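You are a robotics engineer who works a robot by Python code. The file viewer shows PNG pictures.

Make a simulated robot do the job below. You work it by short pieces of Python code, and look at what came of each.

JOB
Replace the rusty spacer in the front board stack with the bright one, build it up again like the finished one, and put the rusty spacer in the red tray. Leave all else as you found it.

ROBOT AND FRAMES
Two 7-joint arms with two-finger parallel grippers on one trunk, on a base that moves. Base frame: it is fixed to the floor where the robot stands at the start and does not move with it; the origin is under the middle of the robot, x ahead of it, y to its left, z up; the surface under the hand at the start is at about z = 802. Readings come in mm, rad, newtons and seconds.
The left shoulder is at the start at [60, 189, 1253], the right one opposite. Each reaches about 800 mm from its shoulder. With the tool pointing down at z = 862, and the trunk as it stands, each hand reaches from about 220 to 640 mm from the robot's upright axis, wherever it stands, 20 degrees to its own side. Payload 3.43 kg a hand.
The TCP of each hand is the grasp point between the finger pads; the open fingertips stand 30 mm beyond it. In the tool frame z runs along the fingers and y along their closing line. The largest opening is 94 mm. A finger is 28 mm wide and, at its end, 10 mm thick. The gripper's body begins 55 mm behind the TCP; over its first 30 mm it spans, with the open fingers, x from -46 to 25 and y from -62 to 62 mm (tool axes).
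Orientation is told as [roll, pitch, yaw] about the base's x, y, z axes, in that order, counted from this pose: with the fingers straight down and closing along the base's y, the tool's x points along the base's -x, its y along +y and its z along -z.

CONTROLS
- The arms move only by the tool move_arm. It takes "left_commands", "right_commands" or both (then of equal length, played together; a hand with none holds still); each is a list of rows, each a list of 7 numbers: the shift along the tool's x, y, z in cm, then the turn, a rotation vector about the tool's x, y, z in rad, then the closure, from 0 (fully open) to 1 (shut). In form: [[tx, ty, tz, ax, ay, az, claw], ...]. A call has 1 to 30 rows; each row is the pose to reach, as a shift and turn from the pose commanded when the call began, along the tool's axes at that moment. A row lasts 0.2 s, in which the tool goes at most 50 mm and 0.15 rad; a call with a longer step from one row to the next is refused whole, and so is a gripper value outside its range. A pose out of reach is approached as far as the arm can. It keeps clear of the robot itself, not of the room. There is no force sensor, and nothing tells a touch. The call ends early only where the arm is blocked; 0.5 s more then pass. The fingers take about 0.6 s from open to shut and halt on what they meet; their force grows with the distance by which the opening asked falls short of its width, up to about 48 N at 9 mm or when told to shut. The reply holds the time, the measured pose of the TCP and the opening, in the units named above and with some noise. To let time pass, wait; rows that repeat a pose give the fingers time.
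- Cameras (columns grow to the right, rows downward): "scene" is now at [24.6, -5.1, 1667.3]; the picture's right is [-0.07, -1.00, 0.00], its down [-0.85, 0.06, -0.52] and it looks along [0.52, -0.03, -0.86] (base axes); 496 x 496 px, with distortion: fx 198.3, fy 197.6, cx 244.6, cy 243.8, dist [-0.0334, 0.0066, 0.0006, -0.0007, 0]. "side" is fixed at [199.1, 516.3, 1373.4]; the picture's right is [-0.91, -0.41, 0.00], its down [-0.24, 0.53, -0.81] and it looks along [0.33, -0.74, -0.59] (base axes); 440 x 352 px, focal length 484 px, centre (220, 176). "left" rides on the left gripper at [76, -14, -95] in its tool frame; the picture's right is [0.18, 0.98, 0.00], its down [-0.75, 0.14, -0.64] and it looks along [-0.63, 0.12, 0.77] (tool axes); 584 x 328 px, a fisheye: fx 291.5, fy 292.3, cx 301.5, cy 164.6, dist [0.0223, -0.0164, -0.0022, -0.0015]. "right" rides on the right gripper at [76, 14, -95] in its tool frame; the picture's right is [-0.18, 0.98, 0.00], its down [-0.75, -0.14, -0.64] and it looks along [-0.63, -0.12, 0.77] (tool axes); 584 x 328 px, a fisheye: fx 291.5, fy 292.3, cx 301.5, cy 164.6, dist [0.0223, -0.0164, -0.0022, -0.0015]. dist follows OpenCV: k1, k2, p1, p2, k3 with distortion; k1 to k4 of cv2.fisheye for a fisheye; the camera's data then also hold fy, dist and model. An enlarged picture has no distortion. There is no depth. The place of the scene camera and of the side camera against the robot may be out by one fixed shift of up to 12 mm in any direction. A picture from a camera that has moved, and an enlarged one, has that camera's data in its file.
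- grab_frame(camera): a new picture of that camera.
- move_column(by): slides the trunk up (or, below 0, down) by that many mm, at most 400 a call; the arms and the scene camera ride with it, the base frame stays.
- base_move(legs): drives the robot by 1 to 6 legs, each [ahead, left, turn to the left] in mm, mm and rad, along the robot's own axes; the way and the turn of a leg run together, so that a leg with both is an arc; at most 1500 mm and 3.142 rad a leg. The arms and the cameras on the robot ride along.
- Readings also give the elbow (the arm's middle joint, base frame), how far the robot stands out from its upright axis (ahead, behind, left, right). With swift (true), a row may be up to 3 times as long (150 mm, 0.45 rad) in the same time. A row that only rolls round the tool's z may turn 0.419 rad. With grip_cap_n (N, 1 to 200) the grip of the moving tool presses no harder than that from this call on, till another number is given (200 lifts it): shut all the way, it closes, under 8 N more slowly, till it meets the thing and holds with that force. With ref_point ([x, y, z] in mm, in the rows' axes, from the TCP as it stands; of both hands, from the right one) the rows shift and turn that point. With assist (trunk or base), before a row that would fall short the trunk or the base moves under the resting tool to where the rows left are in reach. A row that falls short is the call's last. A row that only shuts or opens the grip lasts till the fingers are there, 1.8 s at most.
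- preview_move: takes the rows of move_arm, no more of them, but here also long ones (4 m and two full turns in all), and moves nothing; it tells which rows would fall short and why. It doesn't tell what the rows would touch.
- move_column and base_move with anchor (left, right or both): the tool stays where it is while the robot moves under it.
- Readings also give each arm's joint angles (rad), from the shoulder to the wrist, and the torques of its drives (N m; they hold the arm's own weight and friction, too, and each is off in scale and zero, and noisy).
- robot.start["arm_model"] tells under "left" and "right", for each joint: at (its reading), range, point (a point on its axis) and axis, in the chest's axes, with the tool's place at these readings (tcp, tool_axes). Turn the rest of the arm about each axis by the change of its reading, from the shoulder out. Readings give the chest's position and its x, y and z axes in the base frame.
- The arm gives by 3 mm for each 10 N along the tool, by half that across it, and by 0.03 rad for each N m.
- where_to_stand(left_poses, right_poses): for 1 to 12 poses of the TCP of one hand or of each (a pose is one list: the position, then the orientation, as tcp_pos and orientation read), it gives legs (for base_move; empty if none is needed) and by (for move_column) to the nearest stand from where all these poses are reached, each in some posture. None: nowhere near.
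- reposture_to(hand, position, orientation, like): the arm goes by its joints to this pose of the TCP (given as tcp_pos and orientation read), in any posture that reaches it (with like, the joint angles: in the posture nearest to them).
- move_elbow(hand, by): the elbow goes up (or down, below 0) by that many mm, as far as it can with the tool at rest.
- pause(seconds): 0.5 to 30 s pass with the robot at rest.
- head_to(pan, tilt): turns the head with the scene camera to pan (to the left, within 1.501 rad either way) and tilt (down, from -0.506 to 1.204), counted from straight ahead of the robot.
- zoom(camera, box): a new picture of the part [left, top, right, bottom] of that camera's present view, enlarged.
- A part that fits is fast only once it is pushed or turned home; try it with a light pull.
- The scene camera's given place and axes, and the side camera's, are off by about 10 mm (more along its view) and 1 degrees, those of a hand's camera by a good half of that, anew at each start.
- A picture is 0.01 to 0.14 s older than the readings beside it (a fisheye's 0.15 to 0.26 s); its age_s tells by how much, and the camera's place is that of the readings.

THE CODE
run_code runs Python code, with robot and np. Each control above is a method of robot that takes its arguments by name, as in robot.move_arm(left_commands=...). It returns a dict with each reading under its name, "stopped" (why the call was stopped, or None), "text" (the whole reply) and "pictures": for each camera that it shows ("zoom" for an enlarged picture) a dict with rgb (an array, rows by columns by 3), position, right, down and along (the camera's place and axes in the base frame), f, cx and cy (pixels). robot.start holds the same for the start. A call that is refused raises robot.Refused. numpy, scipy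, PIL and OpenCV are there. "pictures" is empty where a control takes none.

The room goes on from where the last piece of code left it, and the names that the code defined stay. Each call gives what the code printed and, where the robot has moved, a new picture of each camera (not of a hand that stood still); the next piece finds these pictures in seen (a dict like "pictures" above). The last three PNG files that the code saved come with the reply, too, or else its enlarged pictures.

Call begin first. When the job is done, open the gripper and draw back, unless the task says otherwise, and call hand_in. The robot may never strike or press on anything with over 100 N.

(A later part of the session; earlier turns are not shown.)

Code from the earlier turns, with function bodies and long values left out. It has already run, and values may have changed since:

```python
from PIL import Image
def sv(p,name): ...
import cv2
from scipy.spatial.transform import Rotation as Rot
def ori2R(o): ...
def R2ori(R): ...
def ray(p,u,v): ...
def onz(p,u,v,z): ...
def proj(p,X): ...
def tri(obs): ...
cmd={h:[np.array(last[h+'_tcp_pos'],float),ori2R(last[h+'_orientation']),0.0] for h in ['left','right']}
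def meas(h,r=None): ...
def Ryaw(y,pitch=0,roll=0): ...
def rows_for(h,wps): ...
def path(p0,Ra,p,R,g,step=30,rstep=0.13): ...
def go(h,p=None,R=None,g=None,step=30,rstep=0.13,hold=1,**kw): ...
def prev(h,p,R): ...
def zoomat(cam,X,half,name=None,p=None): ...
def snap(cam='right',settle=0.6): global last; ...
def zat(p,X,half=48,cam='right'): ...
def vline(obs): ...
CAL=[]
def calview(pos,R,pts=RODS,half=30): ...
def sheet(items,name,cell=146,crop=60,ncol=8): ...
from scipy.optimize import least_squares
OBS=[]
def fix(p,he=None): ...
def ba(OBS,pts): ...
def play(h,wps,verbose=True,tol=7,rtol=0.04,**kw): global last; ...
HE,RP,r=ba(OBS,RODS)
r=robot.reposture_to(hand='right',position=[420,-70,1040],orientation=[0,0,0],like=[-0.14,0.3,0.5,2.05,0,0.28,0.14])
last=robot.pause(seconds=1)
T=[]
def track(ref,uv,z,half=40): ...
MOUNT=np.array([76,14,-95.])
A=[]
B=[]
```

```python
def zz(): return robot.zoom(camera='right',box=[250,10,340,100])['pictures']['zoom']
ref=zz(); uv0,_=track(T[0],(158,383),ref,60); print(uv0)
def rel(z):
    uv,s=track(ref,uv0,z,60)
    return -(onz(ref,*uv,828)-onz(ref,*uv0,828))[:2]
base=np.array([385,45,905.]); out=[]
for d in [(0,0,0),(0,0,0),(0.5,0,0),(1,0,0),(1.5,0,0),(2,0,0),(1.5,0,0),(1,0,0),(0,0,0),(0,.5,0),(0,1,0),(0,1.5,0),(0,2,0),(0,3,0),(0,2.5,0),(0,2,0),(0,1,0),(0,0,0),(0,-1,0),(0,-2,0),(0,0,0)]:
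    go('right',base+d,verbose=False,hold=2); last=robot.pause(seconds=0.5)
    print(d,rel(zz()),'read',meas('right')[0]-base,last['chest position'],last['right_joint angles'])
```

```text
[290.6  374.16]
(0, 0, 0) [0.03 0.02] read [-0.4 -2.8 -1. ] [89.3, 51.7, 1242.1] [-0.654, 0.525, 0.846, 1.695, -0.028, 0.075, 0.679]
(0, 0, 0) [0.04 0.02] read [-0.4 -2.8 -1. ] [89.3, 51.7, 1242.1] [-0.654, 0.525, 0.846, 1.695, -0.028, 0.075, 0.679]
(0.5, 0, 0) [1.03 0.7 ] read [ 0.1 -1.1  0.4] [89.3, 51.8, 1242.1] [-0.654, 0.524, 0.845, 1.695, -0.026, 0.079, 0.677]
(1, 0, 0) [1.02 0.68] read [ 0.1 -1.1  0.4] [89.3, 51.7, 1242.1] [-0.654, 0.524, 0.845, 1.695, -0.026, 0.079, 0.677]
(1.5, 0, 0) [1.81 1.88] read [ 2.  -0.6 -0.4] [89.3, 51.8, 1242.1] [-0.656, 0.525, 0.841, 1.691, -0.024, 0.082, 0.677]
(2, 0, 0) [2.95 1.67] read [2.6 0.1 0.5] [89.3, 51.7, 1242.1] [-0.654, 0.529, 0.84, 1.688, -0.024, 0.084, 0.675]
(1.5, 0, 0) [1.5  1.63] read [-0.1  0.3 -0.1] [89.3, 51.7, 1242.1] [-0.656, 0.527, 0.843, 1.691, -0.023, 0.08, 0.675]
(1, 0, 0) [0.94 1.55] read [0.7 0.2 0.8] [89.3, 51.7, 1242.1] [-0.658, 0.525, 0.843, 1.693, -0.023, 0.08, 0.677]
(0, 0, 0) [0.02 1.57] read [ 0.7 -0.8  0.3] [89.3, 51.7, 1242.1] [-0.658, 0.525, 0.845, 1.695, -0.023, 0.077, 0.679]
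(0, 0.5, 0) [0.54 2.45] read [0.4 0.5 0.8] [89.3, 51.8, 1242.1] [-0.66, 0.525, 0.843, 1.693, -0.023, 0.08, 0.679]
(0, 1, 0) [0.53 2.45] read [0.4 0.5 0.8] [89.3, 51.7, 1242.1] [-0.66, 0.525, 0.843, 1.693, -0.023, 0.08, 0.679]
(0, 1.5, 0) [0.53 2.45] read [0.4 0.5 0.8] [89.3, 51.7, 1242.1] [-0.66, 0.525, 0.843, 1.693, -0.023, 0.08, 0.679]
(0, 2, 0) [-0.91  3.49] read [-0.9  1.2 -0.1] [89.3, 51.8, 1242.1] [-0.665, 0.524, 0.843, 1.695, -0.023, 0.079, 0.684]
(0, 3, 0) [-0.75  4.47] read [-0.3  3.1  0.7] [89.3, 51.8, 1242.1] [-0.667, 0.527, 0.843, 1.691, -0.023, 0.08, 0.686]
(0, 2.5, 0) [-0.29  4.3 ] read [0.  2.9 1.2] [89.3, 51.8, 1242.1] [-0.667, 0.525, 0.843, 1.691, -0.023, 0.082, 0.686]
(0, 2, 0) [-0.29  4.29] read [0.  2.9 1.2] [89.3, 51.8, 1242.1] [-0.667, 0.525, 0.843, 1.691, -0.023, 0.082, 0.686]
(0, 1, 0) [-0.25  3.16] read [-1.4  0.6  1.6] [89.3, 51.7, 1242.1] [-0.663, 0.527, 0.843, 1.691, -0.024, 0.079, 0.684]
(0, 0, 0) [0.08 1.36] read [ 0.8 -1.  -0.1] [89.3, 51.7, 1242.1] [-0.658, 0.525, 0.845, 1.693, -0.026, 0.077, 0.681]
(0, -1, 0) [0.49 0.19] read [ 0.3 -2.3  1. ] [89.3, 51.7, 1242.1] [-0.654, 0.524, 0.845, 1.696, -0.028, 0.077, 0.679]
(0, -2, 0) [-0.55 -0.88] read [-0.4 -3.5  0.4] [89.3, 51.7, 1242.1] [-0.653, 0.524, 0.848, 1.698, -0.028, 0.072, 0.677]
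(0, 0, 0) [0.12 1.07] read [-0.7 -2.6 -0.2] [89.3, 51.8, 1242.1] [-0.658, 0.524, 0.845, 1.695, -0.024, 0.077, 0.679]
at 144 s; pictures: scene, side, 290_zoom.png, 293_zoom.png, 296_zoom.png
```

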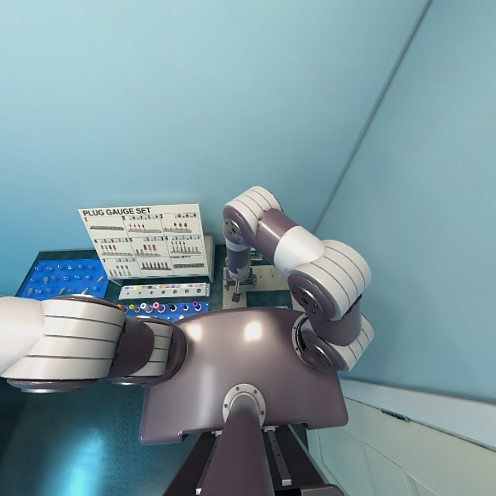

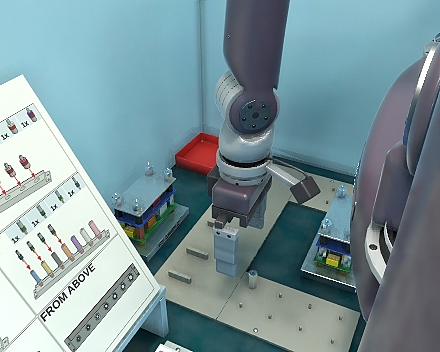

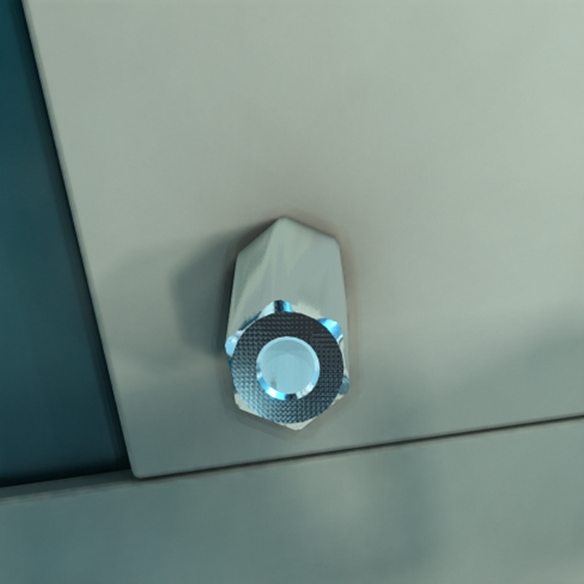

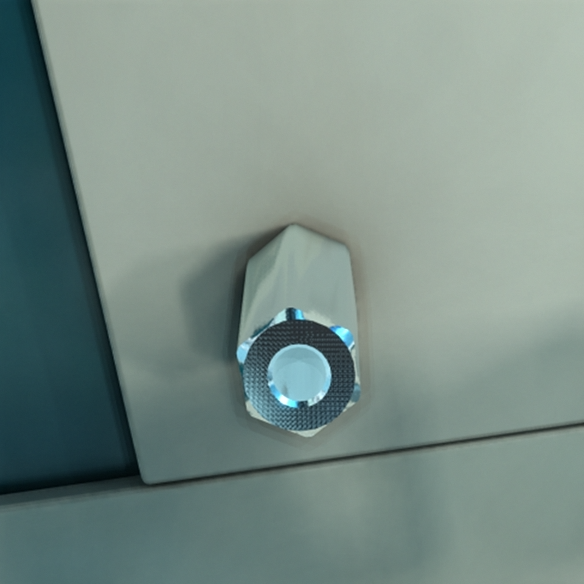

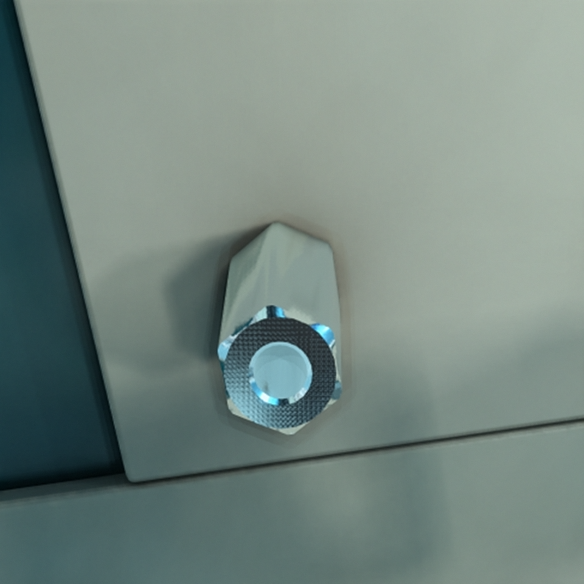

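```python
go('right',[420,0,930],Ryaw(0))
def grip(g,cap=None,n=4,**kw):
    p,R,_=cmd['right']
    if cap: kw['grip_cap_n']=cap
    return play('right',[(p,R,g)]*n,**kw)
FB=[225,70,385,230]
F={}
for g in [1.0,0.86,0.6]:
    grip(g); last=robot.pause(seconds=0.7)
    z=robot.zoom(camera='right',box=FB)['pictures']['zoom']; z['tcp']=meas('right'); z['w']=last['right_gripper_width']; F[g]=z; print(z['w'],z['f'],z['cx'],z['cy'])
sv(F[1.0],'a.png'); sv(F[0.86],'b.png')
grip(0.86)
sv(zoomat('side',[420,0,950],40),'c.png')
```

```text
right at [420.4  -0.6 930.5] ypr [ 0.11  0.06 -0.11] err [ 0.4 -0.6  0.5] rerr [-2.  1.  2.] w 94.0
right at [420.3  -0.4 930.8] ypr [ 0.23  0.11 -0.29] err [ 0.3 -0.4  0.8] rerr [-5.    1.99  4.  ] w 0.0
0.0 1003.2 278.6 347.2
right at [420.7  -0.6 930.3] ypr [0.23 0.11 0.06] err [ 0.7 -0.6  0.3] rerr [1. 2. 4.] w 12.9
12.9 1003.2 278.6 347.2
right at [420.1  -0.5 930.7] ypr [0.23 0.11 0.06] err [ 0.1 -0.5  0.7] rerr [1. 2. 4.] w 38.0
38.0 1003.2 278.6 347.2
right at [420.5  -0.5 930.2] ypr [0.23 0.11 0.  ] err [ 0.5 -0.5  0.2] rerr [-0.  2.  4.] w 12.9
at 152 s; pictures: scene, right, side, a.png, b.png, c.png
```

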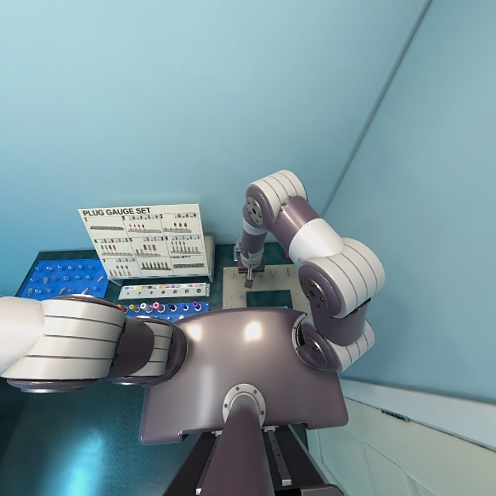

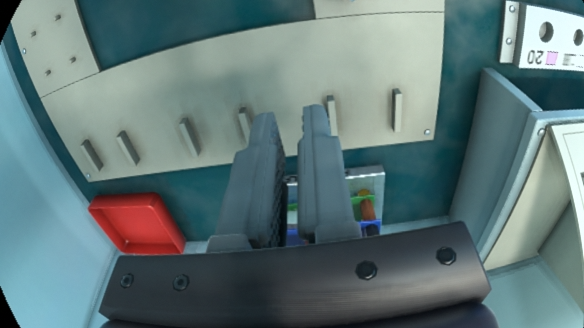

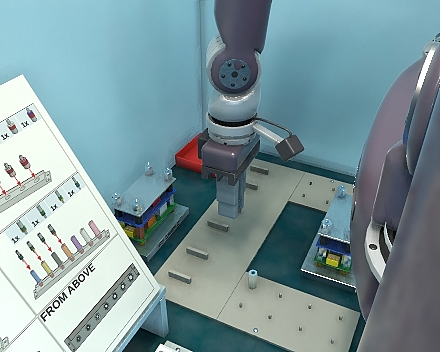

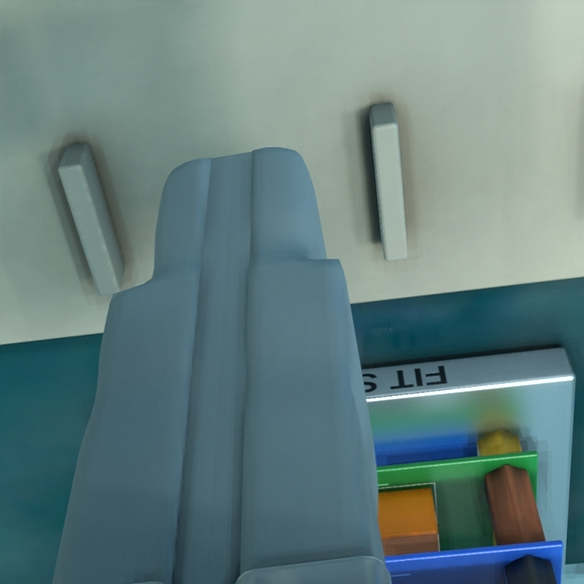

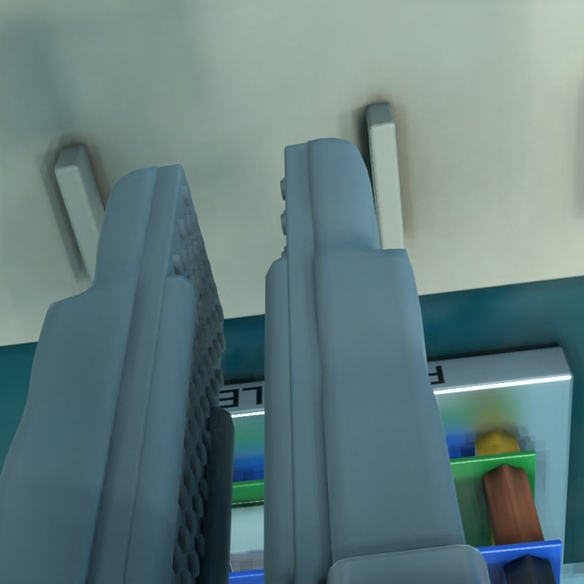

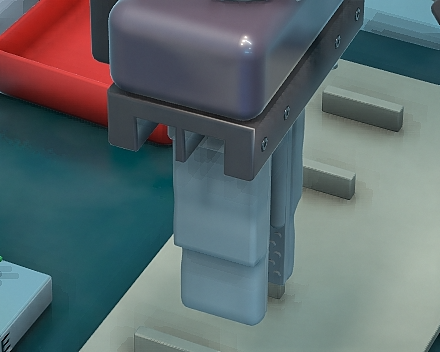

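```python
F2={}
for g in [0.86,0.6,0.3,0.0]:
    grip(g); last=robot.pause(seconds=0.7)
    w=last['right_gripper_width']
    p=robot.grab_frame(camera='right')['pictures']['right']; p['tcp']=meas('right')
    for s in (-1,1):
        X=p['tcp'][0]+p['tcp'][1]@np.array([14,s*w/2,30.])
        z=zat(p,X,30); z['w']=w; z['uv']=proj(z,X)[0]; F2[(g,s)]=z
sheet([(f'{k}',z,z['uv']) for k,z in F2.items()],'a.png',cell=240,crop=120,ncol=4)
print([(k,z['w'],z['f']) for k,z in F2.items()])
```

```text
right at [420.5  -0.5 930.2] ypr [0.23 0.11 0.  ] err [ 0.5 -0.5  0.2] rerr [-0.  2.  4.] w 12.9
right at [420.3  -0.4 930.2] ypr [ 0.29  0.11 -0.  ] err [ 0.3 -0.4  0.2] rerr [-0.  2.  5.] w 37.9
right at [420.1  -0.3 930.2] ypr [ 0.29  0.11 -0.  ] err [ 0.1 -0.3  0.2] rerr [-0.  2.  5.] w 65.7
right at [420.5  -0.3 930.7] ypr [ 0.29  0.11 -0.11] err [ 0.5 -0.3  0.7] rerr [-2.    1.99  5.  ] w 93.9
[((0.86, -1), 12.9, 2178.6), ((0.86, 1), 12.9, 2178.6), ((0.6, -1), 37.9, 2178.6), ((0.6, 1), 37.9, 2178.6), ((0.3, -1), 65.7, 2178.6), ((0.3, 1), 65.7, 2178.6), ((0.0, -1), 93.9, 2178.6), ((0.0, 1), 93.9, 2178.6)]
at 160 s; pictures: scene, right, side, a.png
```

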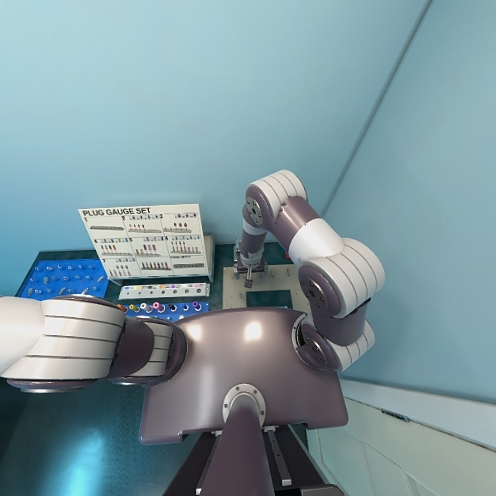

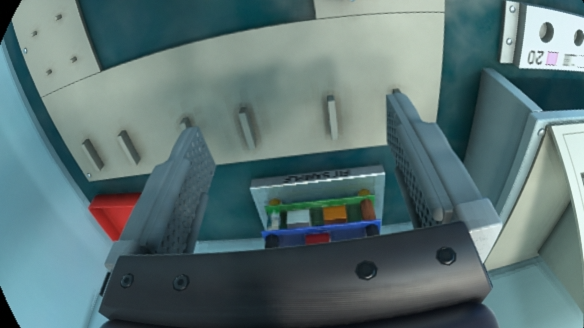

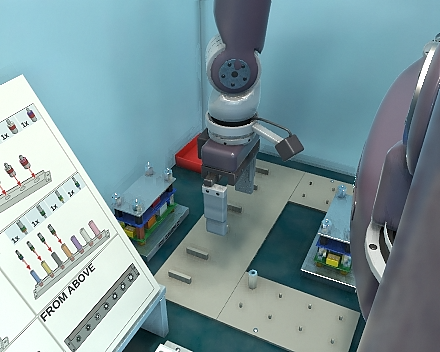

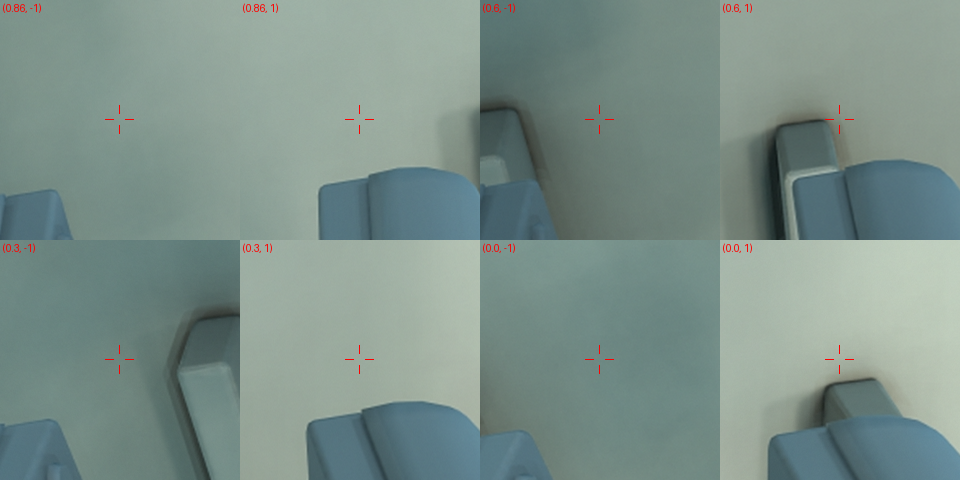

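```python
def axes(p):
    A=np.stack([p['right'],p['down'],p['along']],1); U,_,Vt=np.linalg.svd(A); return U@Vt
allp=[d['p'] for d in CAL]+T+list(F.values())
AN=Rot.from_matrix([p['tcp'][1].T@axes(p) for p in allp]).mean().as_matrix()
MN=np.mean([p['tcp'][1].T@(p['position']-p['tcp'][0]) for p in allp],0)
print(MN,np.std([p['tcp'][1].T@(p['position']-p['tcp'][0]) for p in allp],0)); print(AN.T*1000)
print(np.std([Rot.from_matrix(AN.T@p['tcp'][1].T@axes(p)).as_rotvec() for p in allp],0)*1000)
fk=[(57,189),(319,186),(537,180),(793,179),(56,419),(307,424),(530,430),(768,437)]
FO=[(s,z['w'],z,z['uv']+np.array([a%240-119.5,b%240-119.5])) for ((g,s),z),(a,b) in zip(F2.items(),fk)]
def pose0(p):
    # best guess of the TCP pose from both readings
    R2=axes(p)@AN.T; R=Rot.from_matrix([R2,p['tcp'][1]]).mean().as_matrix()
    return (p['tcp'][0]+np.array(p['position'])-R@MN)/2,R
def nrm(z,uv):
    if z.get('model')=='fisheye':
        K=np.array([[z['f'],0,z['cx']],[0,z['fy'],z['cy']],[0,0,1.]])
        return cv2.fisheye.undistortPoints(np.array([[uv]],float),K,np.array(z['dist'],float))[0,0]
    return np.array([(uv[0]-z['cx'])/z['f'],(uv[1]-z['cy'])/z['f']])
def ba2(OBS,pts,views):
    names=list(pts); nv=len(views); P0=[pose0(p) for p in views]
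    def res(x):
        M=MN+x[:3]; A=AN@Rot.from_rotvec(x[3:6]/1000).as_matrix(); xa,za,e=x[6:9]
        X=x[9:9+3*len(names)].reshape(-1,3); dv=x[9+3*len(names):].reshape(nv,6)
        Rs=[Rot.from_rotvec(d[3:]/1000).as_matrix()@R for d,(p,R) in zip(dv,P0)]
        r=[]
        for vi,k,n in OBS:
            c=A.T@(Rs[vi].T@(X[names.index(k)]-P0[vi][0]-dv[vi,:3])-M); r+=list((c[:2]/c[2]-n)*c[2]/0.1)
        for s,w,z,uv in FO:
            c=A.T@(np.array([xa,s*(w/2+e),za])-M); r+=list((c[:2]/c[2]-nrm(z,uv))*c[2]/0.12)
        return np.r_[r,(dv[:,:3]/0.55).ravel(),(dv[:,3:]/1.5).ravel(),x[:3]/4,x[3:6]/10,(xa-12.5)/1.5,(za-29.7)/0.7]
    x0=np.r_[np.zeros(6),12.5,29.7,0,np.concatenate([pts[k] for k in names]),np.zeros(6*nv)]
    s=least_squares(res,x0); cov=np.linalg.inv(s.jac.T@s.jac); sd=np.sqrt(np.diag(cov))
    x=s.x; print('mount',x[:6],'+-',sd[:6],'finger',x[6:9],sd[6:9])
    n=2*len(OBS); print('rms img',np.sqrt((s.fun[:n]**2).mean())*.1,'finger',s.fun[n:n+16]*.12)
    dv=x[9+3*len(names):].reshape(nv,6); print('view dev rms',np.sqrt((dv**2).mean(0)))
    return MN+x[:3],AN@Rot.from_rotvec(x[3:6]/1000).as_matrix(),{k:x[9+3*i:12+3*i] for i,k in enumerate(names)},dv
O2=[(int(l[:-2]),k,nrm(z,uv)) for l,k,z,uv in OBS]
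MC,AC,RP,dv=ba2(O2,RP,[d['p'] for d in CAL]); print(RP); print(dv)
```

```text
[ 76.58  15.13 -94.7 ] [0.78 0.66 0.95]
[[-184.66  982.8     0.58]
 [-753.37 -141.17 -642.27]
 [-631.14 -119.03  766.48]]
[0.95 1.08 1.12]
mount [3.32 2.62 0.37 3.95 9.03 1.42] +- [0.77 0.31 0.72 2.12 2.08 1.26] finger [13.25 30.17  0.94] [0.64 0.63 0.09]
rms img 0.06569340565123633 finger [-0.04  0.03  0.06  0.05 -0.05 -0.03 -0.02  0.06  0.13 -0.   -0.13 -0.08 -0.11  0.    0.04 -0.  ]
view dev rms [0.45 0.24 0.43 0.43 0.48 0.72]
{'NR': array([555.27, -47.35, 905.65]), 'NL': array([558.3 ,  44.64, 906.01]), 'FL': array([596.28,  43.39, 905.99]), 'FR': array([593.16, -48.59, 905.8 ])}
[[-0.54  0.37  0.09 -0.31 -0.1   0.13]
 [ 0.13  0.08  0.36 -0.03 -1.2   0.45]
 [-0.82  0.06 -0.42  0.06  0.33 -1.57]
 [-0.34 -0.41  0.01 -0.47  0.06 -0.34]
 [ 0.33  0.29 -0.39  0.11  0.36 -0.02]
 [ 0.64 -0.24 -0.88 -0.18 -0.01  1.41]
 [-0.19 -0.3   0.21 -0.52  0.05  0.27]
 [ 0.49 -0.02  0.68  1.05  0.2   0.19]
 [ 0.36  0.22  0.33  0.25 -0.35  0.11]
 [-0.05 -0.05  0.02  0.16  0.65 -0.51]]
at 160 s; pictures: none, as the robot has not moved
```

```python
def cam(z,pose=None):
    p,R=pose or z.get('pose') or pose0(z)
    q={k:v for k,v in z.items()}; q['position']=p+R@MC; B=R@AC; q['right'],q['down'],q['along']=B.T
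    return q
def shot(X=None,half=48,box=None,settle=0.6):
    global last
    if settle: last=robot.pause(seconds=settle)
    tp=meas('right')
    if box is None:
        q=dict(FISH); q['position']=tp[0]+tp[1]@MC; q['right'],q['down'],q['along']=(tp[1]@AC).T
        u,v=proj(q,np.array(X,float))[0]
        u=np.clip(u,half,584-half); v=np.clip(v,half,328-half)
        box=[int(u-half),int(v-half),int(u+half),int(v+half)]
    z=robot.zoom(camera='right',box=box)['pictures']['zoom']; z['tcp']=tp; z['w']=last['right_gripper_width']; z['box']=box
    return z
FISH={k:v for k,v in robot.start['pictures']['right'].items() if k!='rgb'}
def refine(z,picks,pts=None,sp=0.6,sr=1.3,si=0.1,verbose=True):
    pts=pts or RP; p0,R0_=pose0(z)
    def res(d):
        R=Rot.from_rotvec(d[3:]/1000).as_matrix()@R0_; r=[]
        for k,uv in picks.items():
            c=AC.T@(R.T@(pts[k]-p0-d[:3])-MC); r+=list((c[:2]/c[2]-nrm(z,uv))*c[2]/si)
        return np.r_[r,d[:3]/sp,d[3:]/sr]
    s=least_squares(res,np.zeros(6)); d=s.x
    z['pose']=(p0+d[:3],Rot.from_rotvec(d[3:]/1000).as_matrix()@R0_)
    if verbose: print('pose',z['pose'][0],'dev',d,'img res',s.fun[:-6]*si)
    return z['pose']
go('right',[505,-5,975],Ryaw(0))
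A1=shot([570,0,870],85); sv(A1,'a.png')
go('right',[505,-60,985],Ryaw(45)); go('right',[560,-115,960],Ryaw(90))
A2=shot([575,-35,865],70); sv(A2,'b.png')
go('right',[505,-60,1000],Ryaw(45)); go('right',[505,-5,1000],Ryaw(0))
print({k:proj(cam(A1),X)[0] for k,X in RP.items()}); print({k:proj(cam(A2),X)[0] for k,X in RP.items()})
```

```text
right at [506.2  -4.7 977. ] ypr [ 0.29  0.23 -0.11] err [1.2 0.3 2. ] rerr [-2.01  3.99  5.  ] w 93.9
right at [504.5 -58.7 985.2] ypr [45.09  0.11  0.  ] err [-0.5  1.3  0.2] rerr [-1.42  1.41  1.6 ] w 93.9
right at [ 559.6 -115.7  957.9] ypr [90.3  0.   0. ] err [-0.4 -0.7 -2.1] rerr [0.  0.  5.2] w 93.9
right at [ 506.   -60.8 1001.4] ypr [44.92 -0.11  0.  ] err [ 1.  -0.8  1.4] rerr [ 1.41 -1.42 -1.4 ] w 93.9
right at [ 504.8   -4.9 1002.7] ypr [-0.29  0.17 -0.23] err [-0.2  0.1  2.7] rerr [-3.99  3.01 -4.99] w 93.9
{'NR': array([ 79.14, 372.95]), 'NL': array([481.43, 327.25]), 'FL': array([478.62, 448.13]), 'FR': array([116.63, 485.25])}
{'NR': array([391.72, 373.73]), 'NL': array([434.58, 657.08]), 'FL': array([270.09, 671.07]), 'FR': array([183.13, 396.74])}
at 170 s; pictures: scene, right, side, a.png, b.png
```

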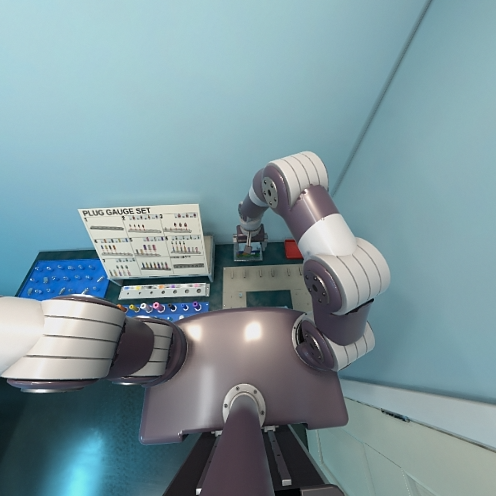

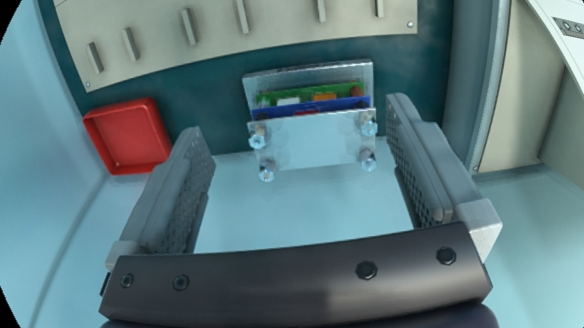

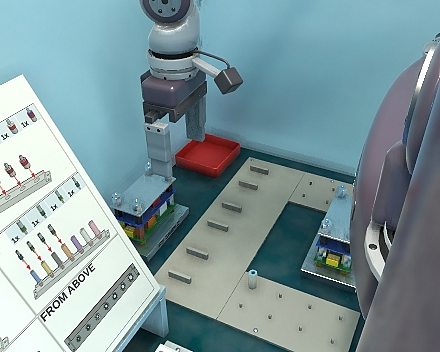

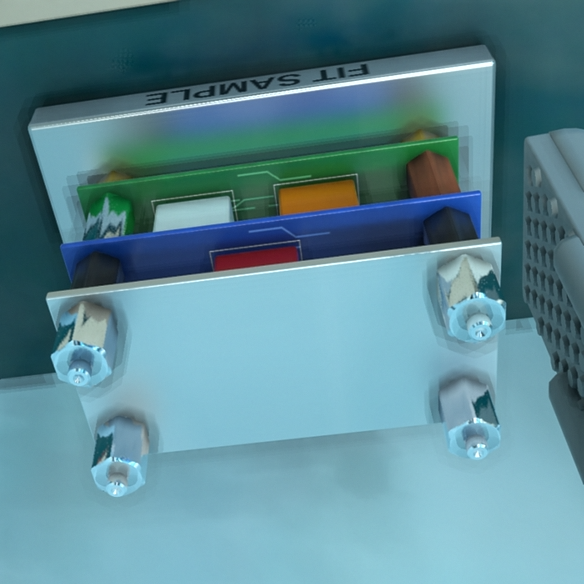

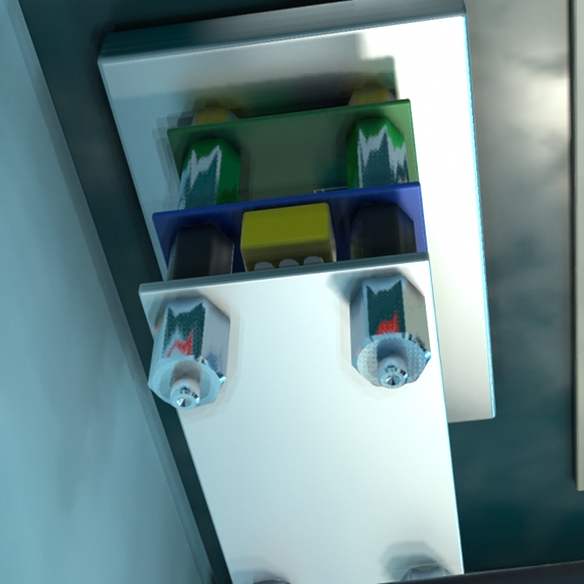

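```python
refine(A1,{'NR':(79,375.5),'NL':(480.5,328.5),'FL':(478,449.5),'FR':(117,487)})
refine(A2,{'NR':(393,375),'FR':(184,398)})
c1,c2=cam(A1),cam(A2)
SC=np.mean(list(RP.values()),0); ey=(RP['NL']+RP['FL']-RP['NR']-RP['FR']); SY=np.degrees(np.arctan2(-ey[0],ey[1])); print(SC,SY)
RS=Rot.from_euler('z',SY,degrees=True).as_matrix()
def loc(X): return RS.T@(np.array(X)-[SC[0],SC[1],0])
for n,a,b,a2,b2 in [('plate',(47,297),(429,259),(501,243),(139,291)),('blue',(62,246),(420,185),(480,193),(153,214)),('green',(79,187),(410,101),(458,139),(167,130)),('base',(30,126),(467,15),(495,63),(98,58))]:
    X,e=tri([(c1,*a),(c2,*b)]); print(n,loc(X),e,'NL',loc(onz(c1,*a2,X[2])),'FR',loc(onz(c2,*b2,X[2])))
print('nut top',loc(tri([(c1,81,362),(c2,391,362)])[0]),loc(tri([(c1,118,474),(c2,186,384)])[0]))
print('base bottom',onz(c1,36,107,802),onz(c2,104,33,802))
print('wall/table',onz(c1,0,379,802),onz(c1,515,319,802),onz(c2,20,0,802),onz(c2,215,575,802))
```

```text
pose [505.18  -3.9  976.87] dev [-0.54  0.18  0.02  0.91  0.14 -1.31] img res [ 0.03 -0.09  0.02  0.09  0.02 -0.02 -0.07  0.  ]
pose [ 560.23 -116.02  957.77] dev [ 0.18 -0.09 -0.25 -0.1  -0.03 -0.04] img res [-0.02 -0.    0.02 -0.  ]
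[575.75  -1.98 905.86] -1.9128799323770644
plate [-27.79 -54.5  884.95] [0.07, 0.07] NL [-27.08  54.81 884.95] FR [ 27.53 -54.8  884.95]
blue [-27.72 -54.31 861.44] [0.03, 0.03] NL [-27.31  54.63 861.44] FR [ 27.22 -55.16 861.44]
green [-27.73 -54.05 829.4 ] [0.09, 0.09] NL [-26.63  54.93 829.4 ] FR [ 27.5  -54.62 829.4 ]
base [-42.61 -66.51 816.6 ] [0.03, 0.03] NL [-41.7   67.49 816.6 ] FR [ 41.77 -68.08 816.6 ]
nut top [-19.14 -45.8  901.71] [ 18.74 -45.85 901.82]
base bottom [531.43 -67.87 802.  ] [616.29 -69.99 802.  ]
wall/table [ 632.79 -115.55  802.  ] [639.47  76.32 802.  ] [633.12 -81.9  802.  ] [641.1  147.03 802.  ]
at 170 s; pictures: none, as the robot has not moved
```

```python
from PIL import ImageDraw
def rect(z,C,half=12,px=10,grid=True,lab='',circ=(),hexa=None):
    # top view: up=+x, left=+y
    q=cam(z); n=int(2*half*px)
    jj,ii=np.meshgrid(np.arange(n),np.arange(n))
    X=np.stack([C[0]+half-(ii+.5)/px,C[1]+half-(jj+.5)/px,np.full(ii.shape,C[2])],-1).reshape(-1,3)
    uv=proj(q,X).reshape(n,n,2).astype(np.float32)
    im=Image.fromarray(cv2.remap(z['rgb'],uv[...,0],uv[...,1],cv2.INTER_CUBIC)); d=ImageDraw.Draw(im)
    m=n/2-.5
    if grid:
        d.line([(m-6,m),(m+6,m)],fill=(255,0,0)); d.line([(m,m-6),(m,m+6)],fill=(255,0,0))
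    for r in circ: d.ellipse([m-r*px,m-r*px,m+r*px,m+r*px],outline=(255,255,0))
    if hexa:
        af,ya=hexa; a=np.radians(ya+np.arange(7)*60); r=af/np.sqrt(3)*px
        d.line([(m-r*np.sin(t),m-r*np.cos(t)) for t in a],fill=(255,0,255))
    d.text((2,2),lab,fill=(255,0,0))
    return im
def tile(ims,name,ncol=4):
    w=max(i.size[0] for i in ims);h=max(i.size[1] for i in ims); nr=(len(ims)+ncol-1)//ncol
    im=Image.new('RGB',(w*min(ncol,len(ims)),h*nr))
    for i,c in enumerate(ims): im.paste(c,((i%ncol)*w,(i//ncol)*h))
    im.save(name)
for i,d in enumerate(CAL):
    p,R=pose0(d['p'])
    for z in d['z'].values(): z['pose']=(p+dv[i,:3],Rot.from_rotvec(dv[i,3:]/1000).as_matrix()@R)
tile([rect(CAL[i]['z'][k],[RP[k][0],RP[k][1],901.5],lab=f'{i}{k}',circ=(6.5,)) for i in (1,3,5) for k in ['NL','NR','FL','FR']],'a.png')
```

```text
at 170 s; pictures: a.png
```

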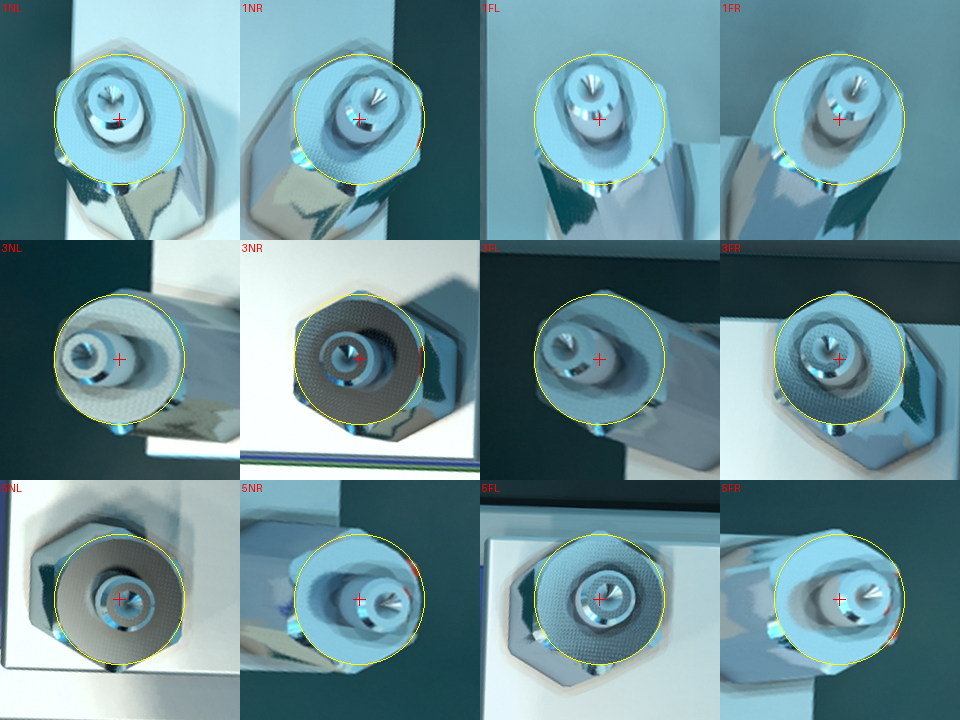

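```python
from scipy.ndimage import gaussian_filter
def rectarr(z,C,half,px):
    q=cam(z); n=int(round(2*half*px))+1
    jj,ii=np.meshgrid(np.arange(n),np.arange(n))
    X=np.stack([C[0]+half-ii/px,C[1]+half-jj/px,np.full(ii.shape,float(C[2]))],-1).reshape(-1,3)
    uv=proj(q,X).reshape(n,n,2).astype(np.float32)
    return cv2.remap(z['rgb'],uv[...,0],uv[...,1],cv2.INTER_CUBIC,borderMode=cv2.BORDER_REPLICATE).astype(np.float32)
def circscore(z,C,circles,search=3,px=10,cap=6,sig=1.0):
    ns=int(search*px); S=np.zeros((2*ns+1,2*ns+1)); W=0
    for r,dz,wt in circles:
        half=search+int(np.ceil(r))+1; a=rectarr(z,[C[0],C[1],C[2]+dz],half,px)
        a=gaussian_filter(a,(sig,sig,0)); gi,gj=np.gradient(a,axis=(0,1)); m=int(round(half*px))
        nth=72
        for t in np.arange(nth)*2*np.pi/nth:
            di,dj=np.cos(t),np.sin(t); i=m+int(round(r*px*di)); j=m+int(round(r*px*dj))
            sl=(slice(i-ns,i+ns+1),slice(j-ns,j+ns+1))
            rad=np.abs(gi[sl]*di+gj[sl]*dj).mean(-1); tan=np.abs(-gi[sl]*dj+gj[sl]*di).mean(-1)
            S+=wt*np.tanh(np.maximum(rad-tan,0)/cap)/nth
        W+=wt
    return S/W
def findc(z,C,circles,search=3,px=10,**kw):
    S=gaussian_filter(circscore(z,C,circles,search,px,**kw),0.7); i,j=np.unravel_index(S.argmax(),S.shape); ns=int(search*px)
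    s=S[i,j]; di=dj=0
    if 0<i<2*ns and 0<j<2*ns:
        di=(S[i+1,j]-S[i-1,j])/(2*(2*s-S[i+1,j]-S[i-1,j])); dj=(S[i,j+1]-S[i,j-1])/(2*(2*s-S[i,j+1]-S[i,j-1]))
    return np.array([C[0]-(i+di-ns)/px,C[1]-(j+dj-ns)/px,C[2]]),s
rs_=np.arange(1.0,3.4,0.1)
print('      ',rs_)
for zt in np.arange(905.6,907.8,0.3):
    print(round(zt,1),np.array([np.mean([circscore(CAL[i]['z'][k],[RP[k][0],RP[k][1],zt],[(r,0,1)],search=0)[0,0] for i in (1,3,5,7) for k in ['NL','FR']]) for r in rs_]))
```

```text
[1.  1.1 1.2 1.3 1.4 1.5 1.6 1.7 1.8 1.9 2.  2.1 2.2 2.3 2.4 2.5 2.6 2.7 2.8 2.9 3.  3.1 3.2 3.3]
905.6 [0.38 0.38 0.38 0.37 0.33 0.3  0.28 0.24 0.24 0.28 0.33 0.38 0.41 0.4  0.44 0.5  0.57 0.58 0.54 0.46 0.43 0.4  0.37 0.36]
905.9 [0.33 0.39 0.43 0.45 0.43 0.35 0.26 0.18 0.18 0.24 0.32 0.46 0.53 0.5  0.49 0.47 0.45 0.48 0.5  0.49 0.45 0.43 0.39 0.38]
906.2 [0.3  0.36 0.44 0.5  0.48 0.41 0.32 0.22 0.2  0.26 0.35 0.47 0.52 0.48 0.45 0.45 0.48 0.5  0.48 0.44 0.42 0.41 0.4  0.37]
906.5 [0.39 0.41 0.44 0.44 0.42 0.4  0.37 0.33 0.33 0.35 0.4  0.43 0.46 0.5  0.49 0.47 0.45 0.43 0.38 0.37 0.38 0.39 0.37 0.36]
906.8 [0.36 0.41 0.44 0.45 0.43 0.4  0.37 0.35 0.37 0.39 0.42 0.47 0.5  0.51 0.48 0.43 0.37 0.34 0.3  0.29 0.31 0.35 0.37 0.37]
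907.1 [0.36 0.36 0.36 0.36 0.35 0.38 0.4  0.41 0.45 0.46 0.45 0.42 0.42 0.43 0.42 0.39 0.34 0.32 0.29 0.28 0.29 0.29 0.31 0.33]
907.4 [0.33 0.33 0.32 0.32 0.35 0.37 0.38 0.38 0.38 0.39 0.42 0.4  0.39 0.39 0.36 0.33 0.3  0.3  0.29 0.28 0.29 0.3  0.29 0.27]
907.7 [0.33 0.35 0.34 0.3  0.28 0.25 0.3  0.34 0.35 0.35 0.33 0.33 0.35 0.35 0.34 0.31 0.28 0.26 0.25 0.26 0.28 0.28 0.27 0.26]
at 170 s; pictures: none, as the robot has not moved
```

```python
TIP=[(1.3,0,1),(2.3,0,1),(2.9,-0.65,0.6)]
ims=[];D=[]
for i in range(10):
    for k in RP:
        X,s=findc(CAL[i]['z'][k],[RP[k][0],RP[k][1],906.6],TIP,search=2.5); D.append((i,k,X-RP[k],s))
        if i in(1,3,5,7): ims.append(rect(CAL[i]['z'][k],X,half=4,px=30,circ=(1.3,2.3),lab=f'{i}{k} {s:.2f}'))
tile(ims,'a.png')
print(np.array([d[2][:2] for d in D]).reshape(10,8)); print(np.array([d[3] for d in D]).reshape(10,4))
```

```text
[[-0.06  0.08  0.06 -0.09  0.05 -0.19 -0.1   0.02]
 [-0.31  0.31 -0.22 -0.04 -0.26 -0.12 -0.39  0.32]
 [-0.29  0.27 -0.07  0.03 -0.06 -0.09 -0.37  0.12]
 [-0.32  0.12 -0.09 -0.11 -0.23 -0.28 -0.17  0.14]
 [-0.03  0.26 -0.1   0.   -0.11 -0.18 -0.17  0.14]
 [-0.1   0.51  0.01  0.19 -0.11  0.09 -0.17  0.53]
 [ 0.05  0.05  0.27  0.04  0.36 -0.05  0.2  -0.07]
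 [-0.08  0.07  0.24 -0.    0.44  0.05  0.26 -0.08]
 [ 0.05  0.08  0.18 -0.02  0.18 -0.09  0.13 -0.03]
 [ 0.07 -0.03  0.2  -0.07  0.27 -0.11  0.17 -0.12]]
[[0.63 0.63 0.6  0.55]
 [0.6  0.62 0.61 0.53]
 [0.63 0.64 0.6  0.6 ]
 [0.62 0.73 0.58 0.62]
 [0.59 0.72 0.65 0.59]
 [0.58 0.6  0.66 0.57]
 [0.54 0.56 0.54 0.54]
 [0.51 0.52 0.42 0.47]
 [0.65 0.59 0.58 0.6 ]
 [0.63 0.6  0.59 0.59]]
at 170 s; pictures: a.png
```

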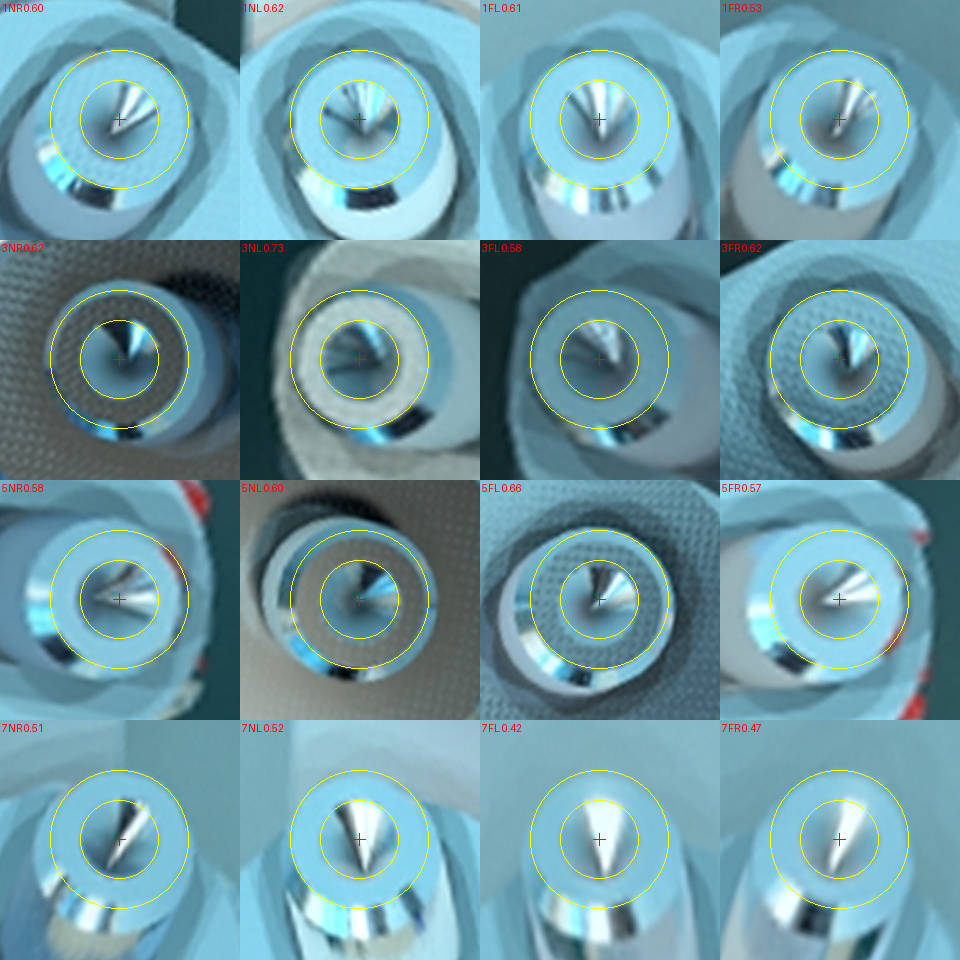

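```python
O3=[]
for i,k,dX,s in D:
    z=CAL[i]['z'][k]; O3.append((i,k,nrm(z,proj(cam(z),RP[k]+dX)[0])))
MC,AC,RP,dv=ba2(O3,RP,[d['p'] for d in CAL]); print(RP)
SC=np.mean(list(RP.values()),0); ey=(RP['NL']+RP['FL']-RP['NR']-RP['FR']); SY=np.degrees(np.arctan2(-ey[0],ey[1])); print(SC,SY)
RS=Rot.from_euler('z',SY,degrees=True).as_matrix()
for k in RP: print(k,loc(RP[k])); RP[k][2]=SC[2]
def gw(w): return 1-w/94.
def locate(keys,show=None,search=3.5,half=36,minscore=0.4):
    # true TCP pose from rod tips seen in the hand camera
    global last
    last=robot.pause(seconds=0.6); obs=[];ims=[];zs_=[]
    for k in keys:
        z=shot(RP[k],half,settle=0); X,s=findc(z,RP[k],TIP,search=search); zs_.append(z)
        if show: ims.append(rect(z,X,half=8,px=15,circ=(2.3,),lab=f'{k} {s:.2f}'))
        if s>minscore: obs.append((k,nrm(z,proj(cam(z),X)[0]),s))
    if show: tile(ims,show)
    p0,R0_=pose0(z)
    def res(d):
        R=Rot.from_rotvec(d[3:]/1000).as_matrix()@R0_; r=[]
        for k,n,s in obs:
            c=AC.T@(R.T@(RP[k]-p0-d[:3])-MC); r+=list((c[:2]/c[2]-n)*c[2]/0.08)
        return np.r_[r,d[:3]/0.6,d[3:]/1.3]
    s=least_squares(res,np.zeros(6)); d=s.x
    pose=(p0+d[:3],Rot.from_rotvec(d[3:]/1000).as_matrix()@R0_)
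    print(' locate',pose[0],'ypr',np.degrees(R2ori(pose[1]))[::-1],'dev',d[:3],[(k,round(s_,2)) for k,n,s_ in obs],'res',np.abs(s.fun[:-6]).max(initial=0).round(1)*.08)
    return pose
go('right',[RP['NL'][0],RP['NL'][1],990],Ryaw(SY),g=gw(30))
go('right',[RP['NL'][0],RP['NL'][1],948])
P=locate(['NL','NR','FL','FR'],'a.png')
```

```text
mount [3.47 2.5  0.22 4.8  9.83 0.97] +- [0.77 0.31 0.72 2.12 2.08 1.26] finger [13.47 30.1   0.94] [0.64 0.63 0.09]
rms img 0.03287061075950309 finger [-0.03  0.02  0.07  0.05 -0.04 -0.04 -0.01  0.07  0.13 -0.02 -0.13 -0.06 -0.12 -0.02  0.04  0.03]
view dev rms [0.4  0.26 0.3  0.31 0.28 0.36]
{'NR': array([555.08, -47.28, 906.25]), 'NL': array([558.19,  44.73, 906.23]), 'FL': array([596.21,  43.41, 906.28]), 'FR': array([593.04, -48.54, 906.3 ])}
[575.63  -1.92 906.26] -1.951616807526327
NR [-18.99 -46.03 906.25]
NL [-19.02  46.03 906.23]
FL [ 19.02  46.   906.28]
FR [ 18.99 -46.   906.3 ]
right at [558.9  43.3 990.6] ypr [-1.83 -0.11  0.06] err [ 0.71 -1.43  0.6 ] rerr [ 0.93 -2.03  2.06] w 29.6
right at [558.4  44.1 947.3] ypr [-1.83 -0.11  0.06] err [ 0.21 -0.63 -0.7 ] rerr [ 0.93 -2.03  2.06] w 29.6
 locate [558.62  43.17 947.76] ypr [-1.82 -0.01  0.01] dev [0.08 0.1  0.04] [('NL', np.float64(0.61)), ('NR', np.float64(0.56)), ('FL', np.float64(0.55)), ('FR', np.float64(0.55))] res 0.04
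at 172 s; pictures: scene, right, side, a.png
```

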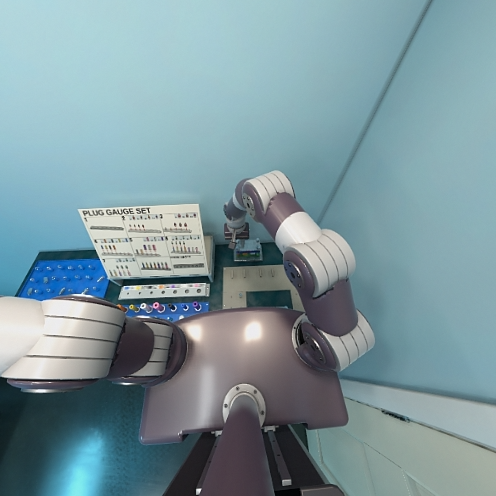

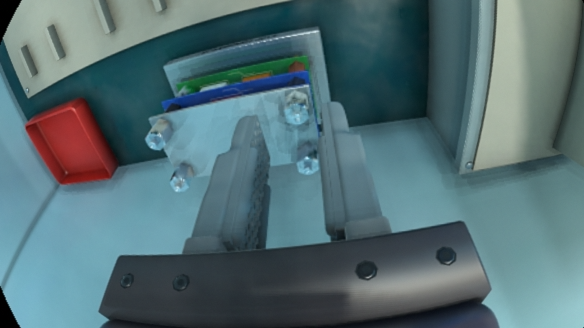

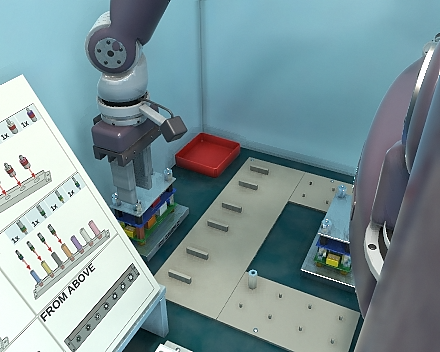

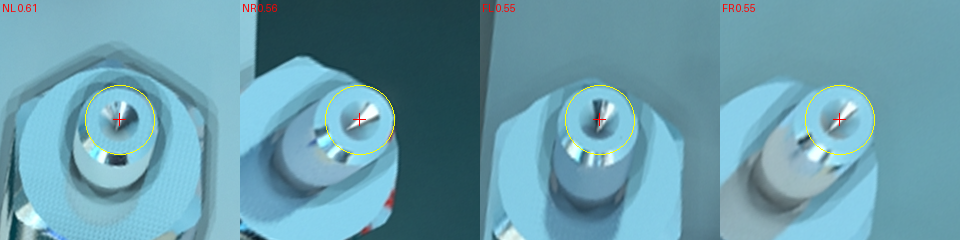

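```python
def servo(target,keys,off=np.zeros(3),tol=(0.55,0.45,0.8),n=6,show=None,loc_fn=None):
    # bring the tool point 'off' (tool frame) to target
    target=np.array(target,float)
    for it in range(n+1):
        P=(loc_fn or locate)(keys,show); e=target-(P[0]+P[1]@off)
        if np.all(np.abs(e)<tol) or it==n: break
        assert np.linalg.norm(e)<7,e
        go('right',cmd['right'][0]+e*(1.0 if it==0 else 0.8),verbose=False,hold=2)
    print('servo err',e,'after',it); return P,e
def dz(d,step=8,**kw): return go('right',cmd['right'][0]+[0,0,d],step=step,**kw)
dz(-28)
P,e=servo([RP['NL'][0],RP['NL'][1],920],['NL','NR','FR'],show='a.png')
```

```text
right at [557.5  45.8 920.3] ypr [-1.83 -0.11  0.06] err [-0.69  1.07  0.3 ] rerr [ 0.93 -2.03  2.06] w 29.6
 locate [558.34  44.69 920.45] ypr [-1.77 -0.02 -0.  ] dev [ 0.92 -0.8   0.12] [('NL', np.float64(0.62)), ('NR', np.float64(0.53)), ('FR', np.float64(0.54))] res 0.08800000000000001
servo err [-0.15  0.04 -0.45] after 0
at 174 s; pictures: scene, right, side, a.png
```

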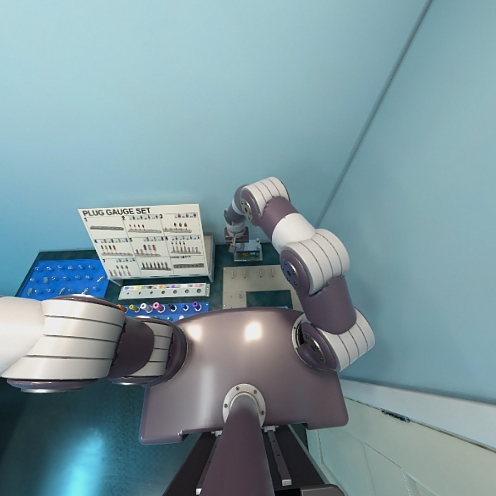

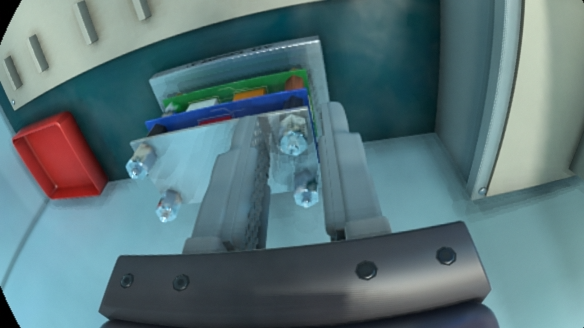

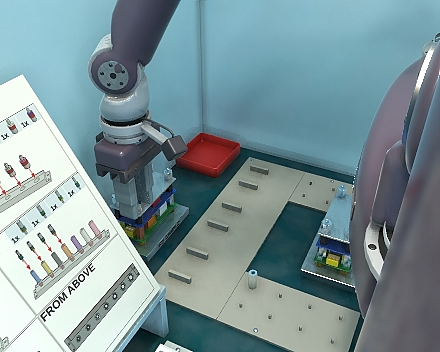

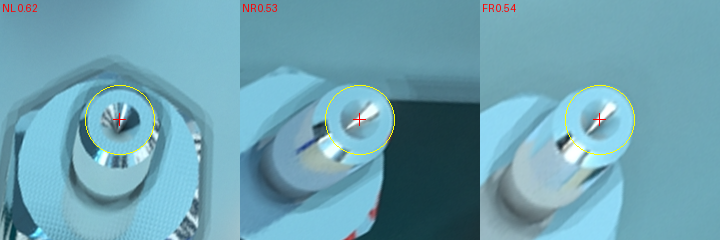

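```python
HB=[255,95,335,175]
grip(1.0,cap=15,n=8)
h0=shot(box=HB); sv(h0,'a.png'); P=locate(['NR','FR'])
dz(3,step=1)
h1=shot(box=HB); sv(h1,'b.png'); P=locate(['NR','FR']); print(last['right_joint torques'])
sv(zoomat('side',[560,30,890],35),'c.png')
```

```text
right at [558.3  44.3 921. ] ypr [-1.83  0.17  0.23] err [ 0.11 -0.43  1.  ] rerr [4.1  2.87 2.06] w 12.6
 locate [558.75  44.48 921.04] ypr [-1.8   0.23  0.27] dev [-0.12 -0.22 -0.49] [('NR', np.float64(0.54)), ('FR', np.float64(0.52))] res 0.055999999999999994
right at [558.4  44.3 921. ] ypr [-1.83  0.29  0.23] err [ 0.21 -0.43 -2.  ] rerr [4.16 4.87 2.05] w 12.6
 locate [558.83  44.45 921.08] ypr [-1.78  0.36  0.34] dev [-0.14 -0.17 -0.51] [('NR', np.float64(0.54)), ('FR', np.float64(0.53))] res 0.064
[1.04, -18.99, -9.72, -3.76, -0.76, -0.06, 0.07]
at 181 s; pictures: scene, right, side, a.png, b.png, c.png
```

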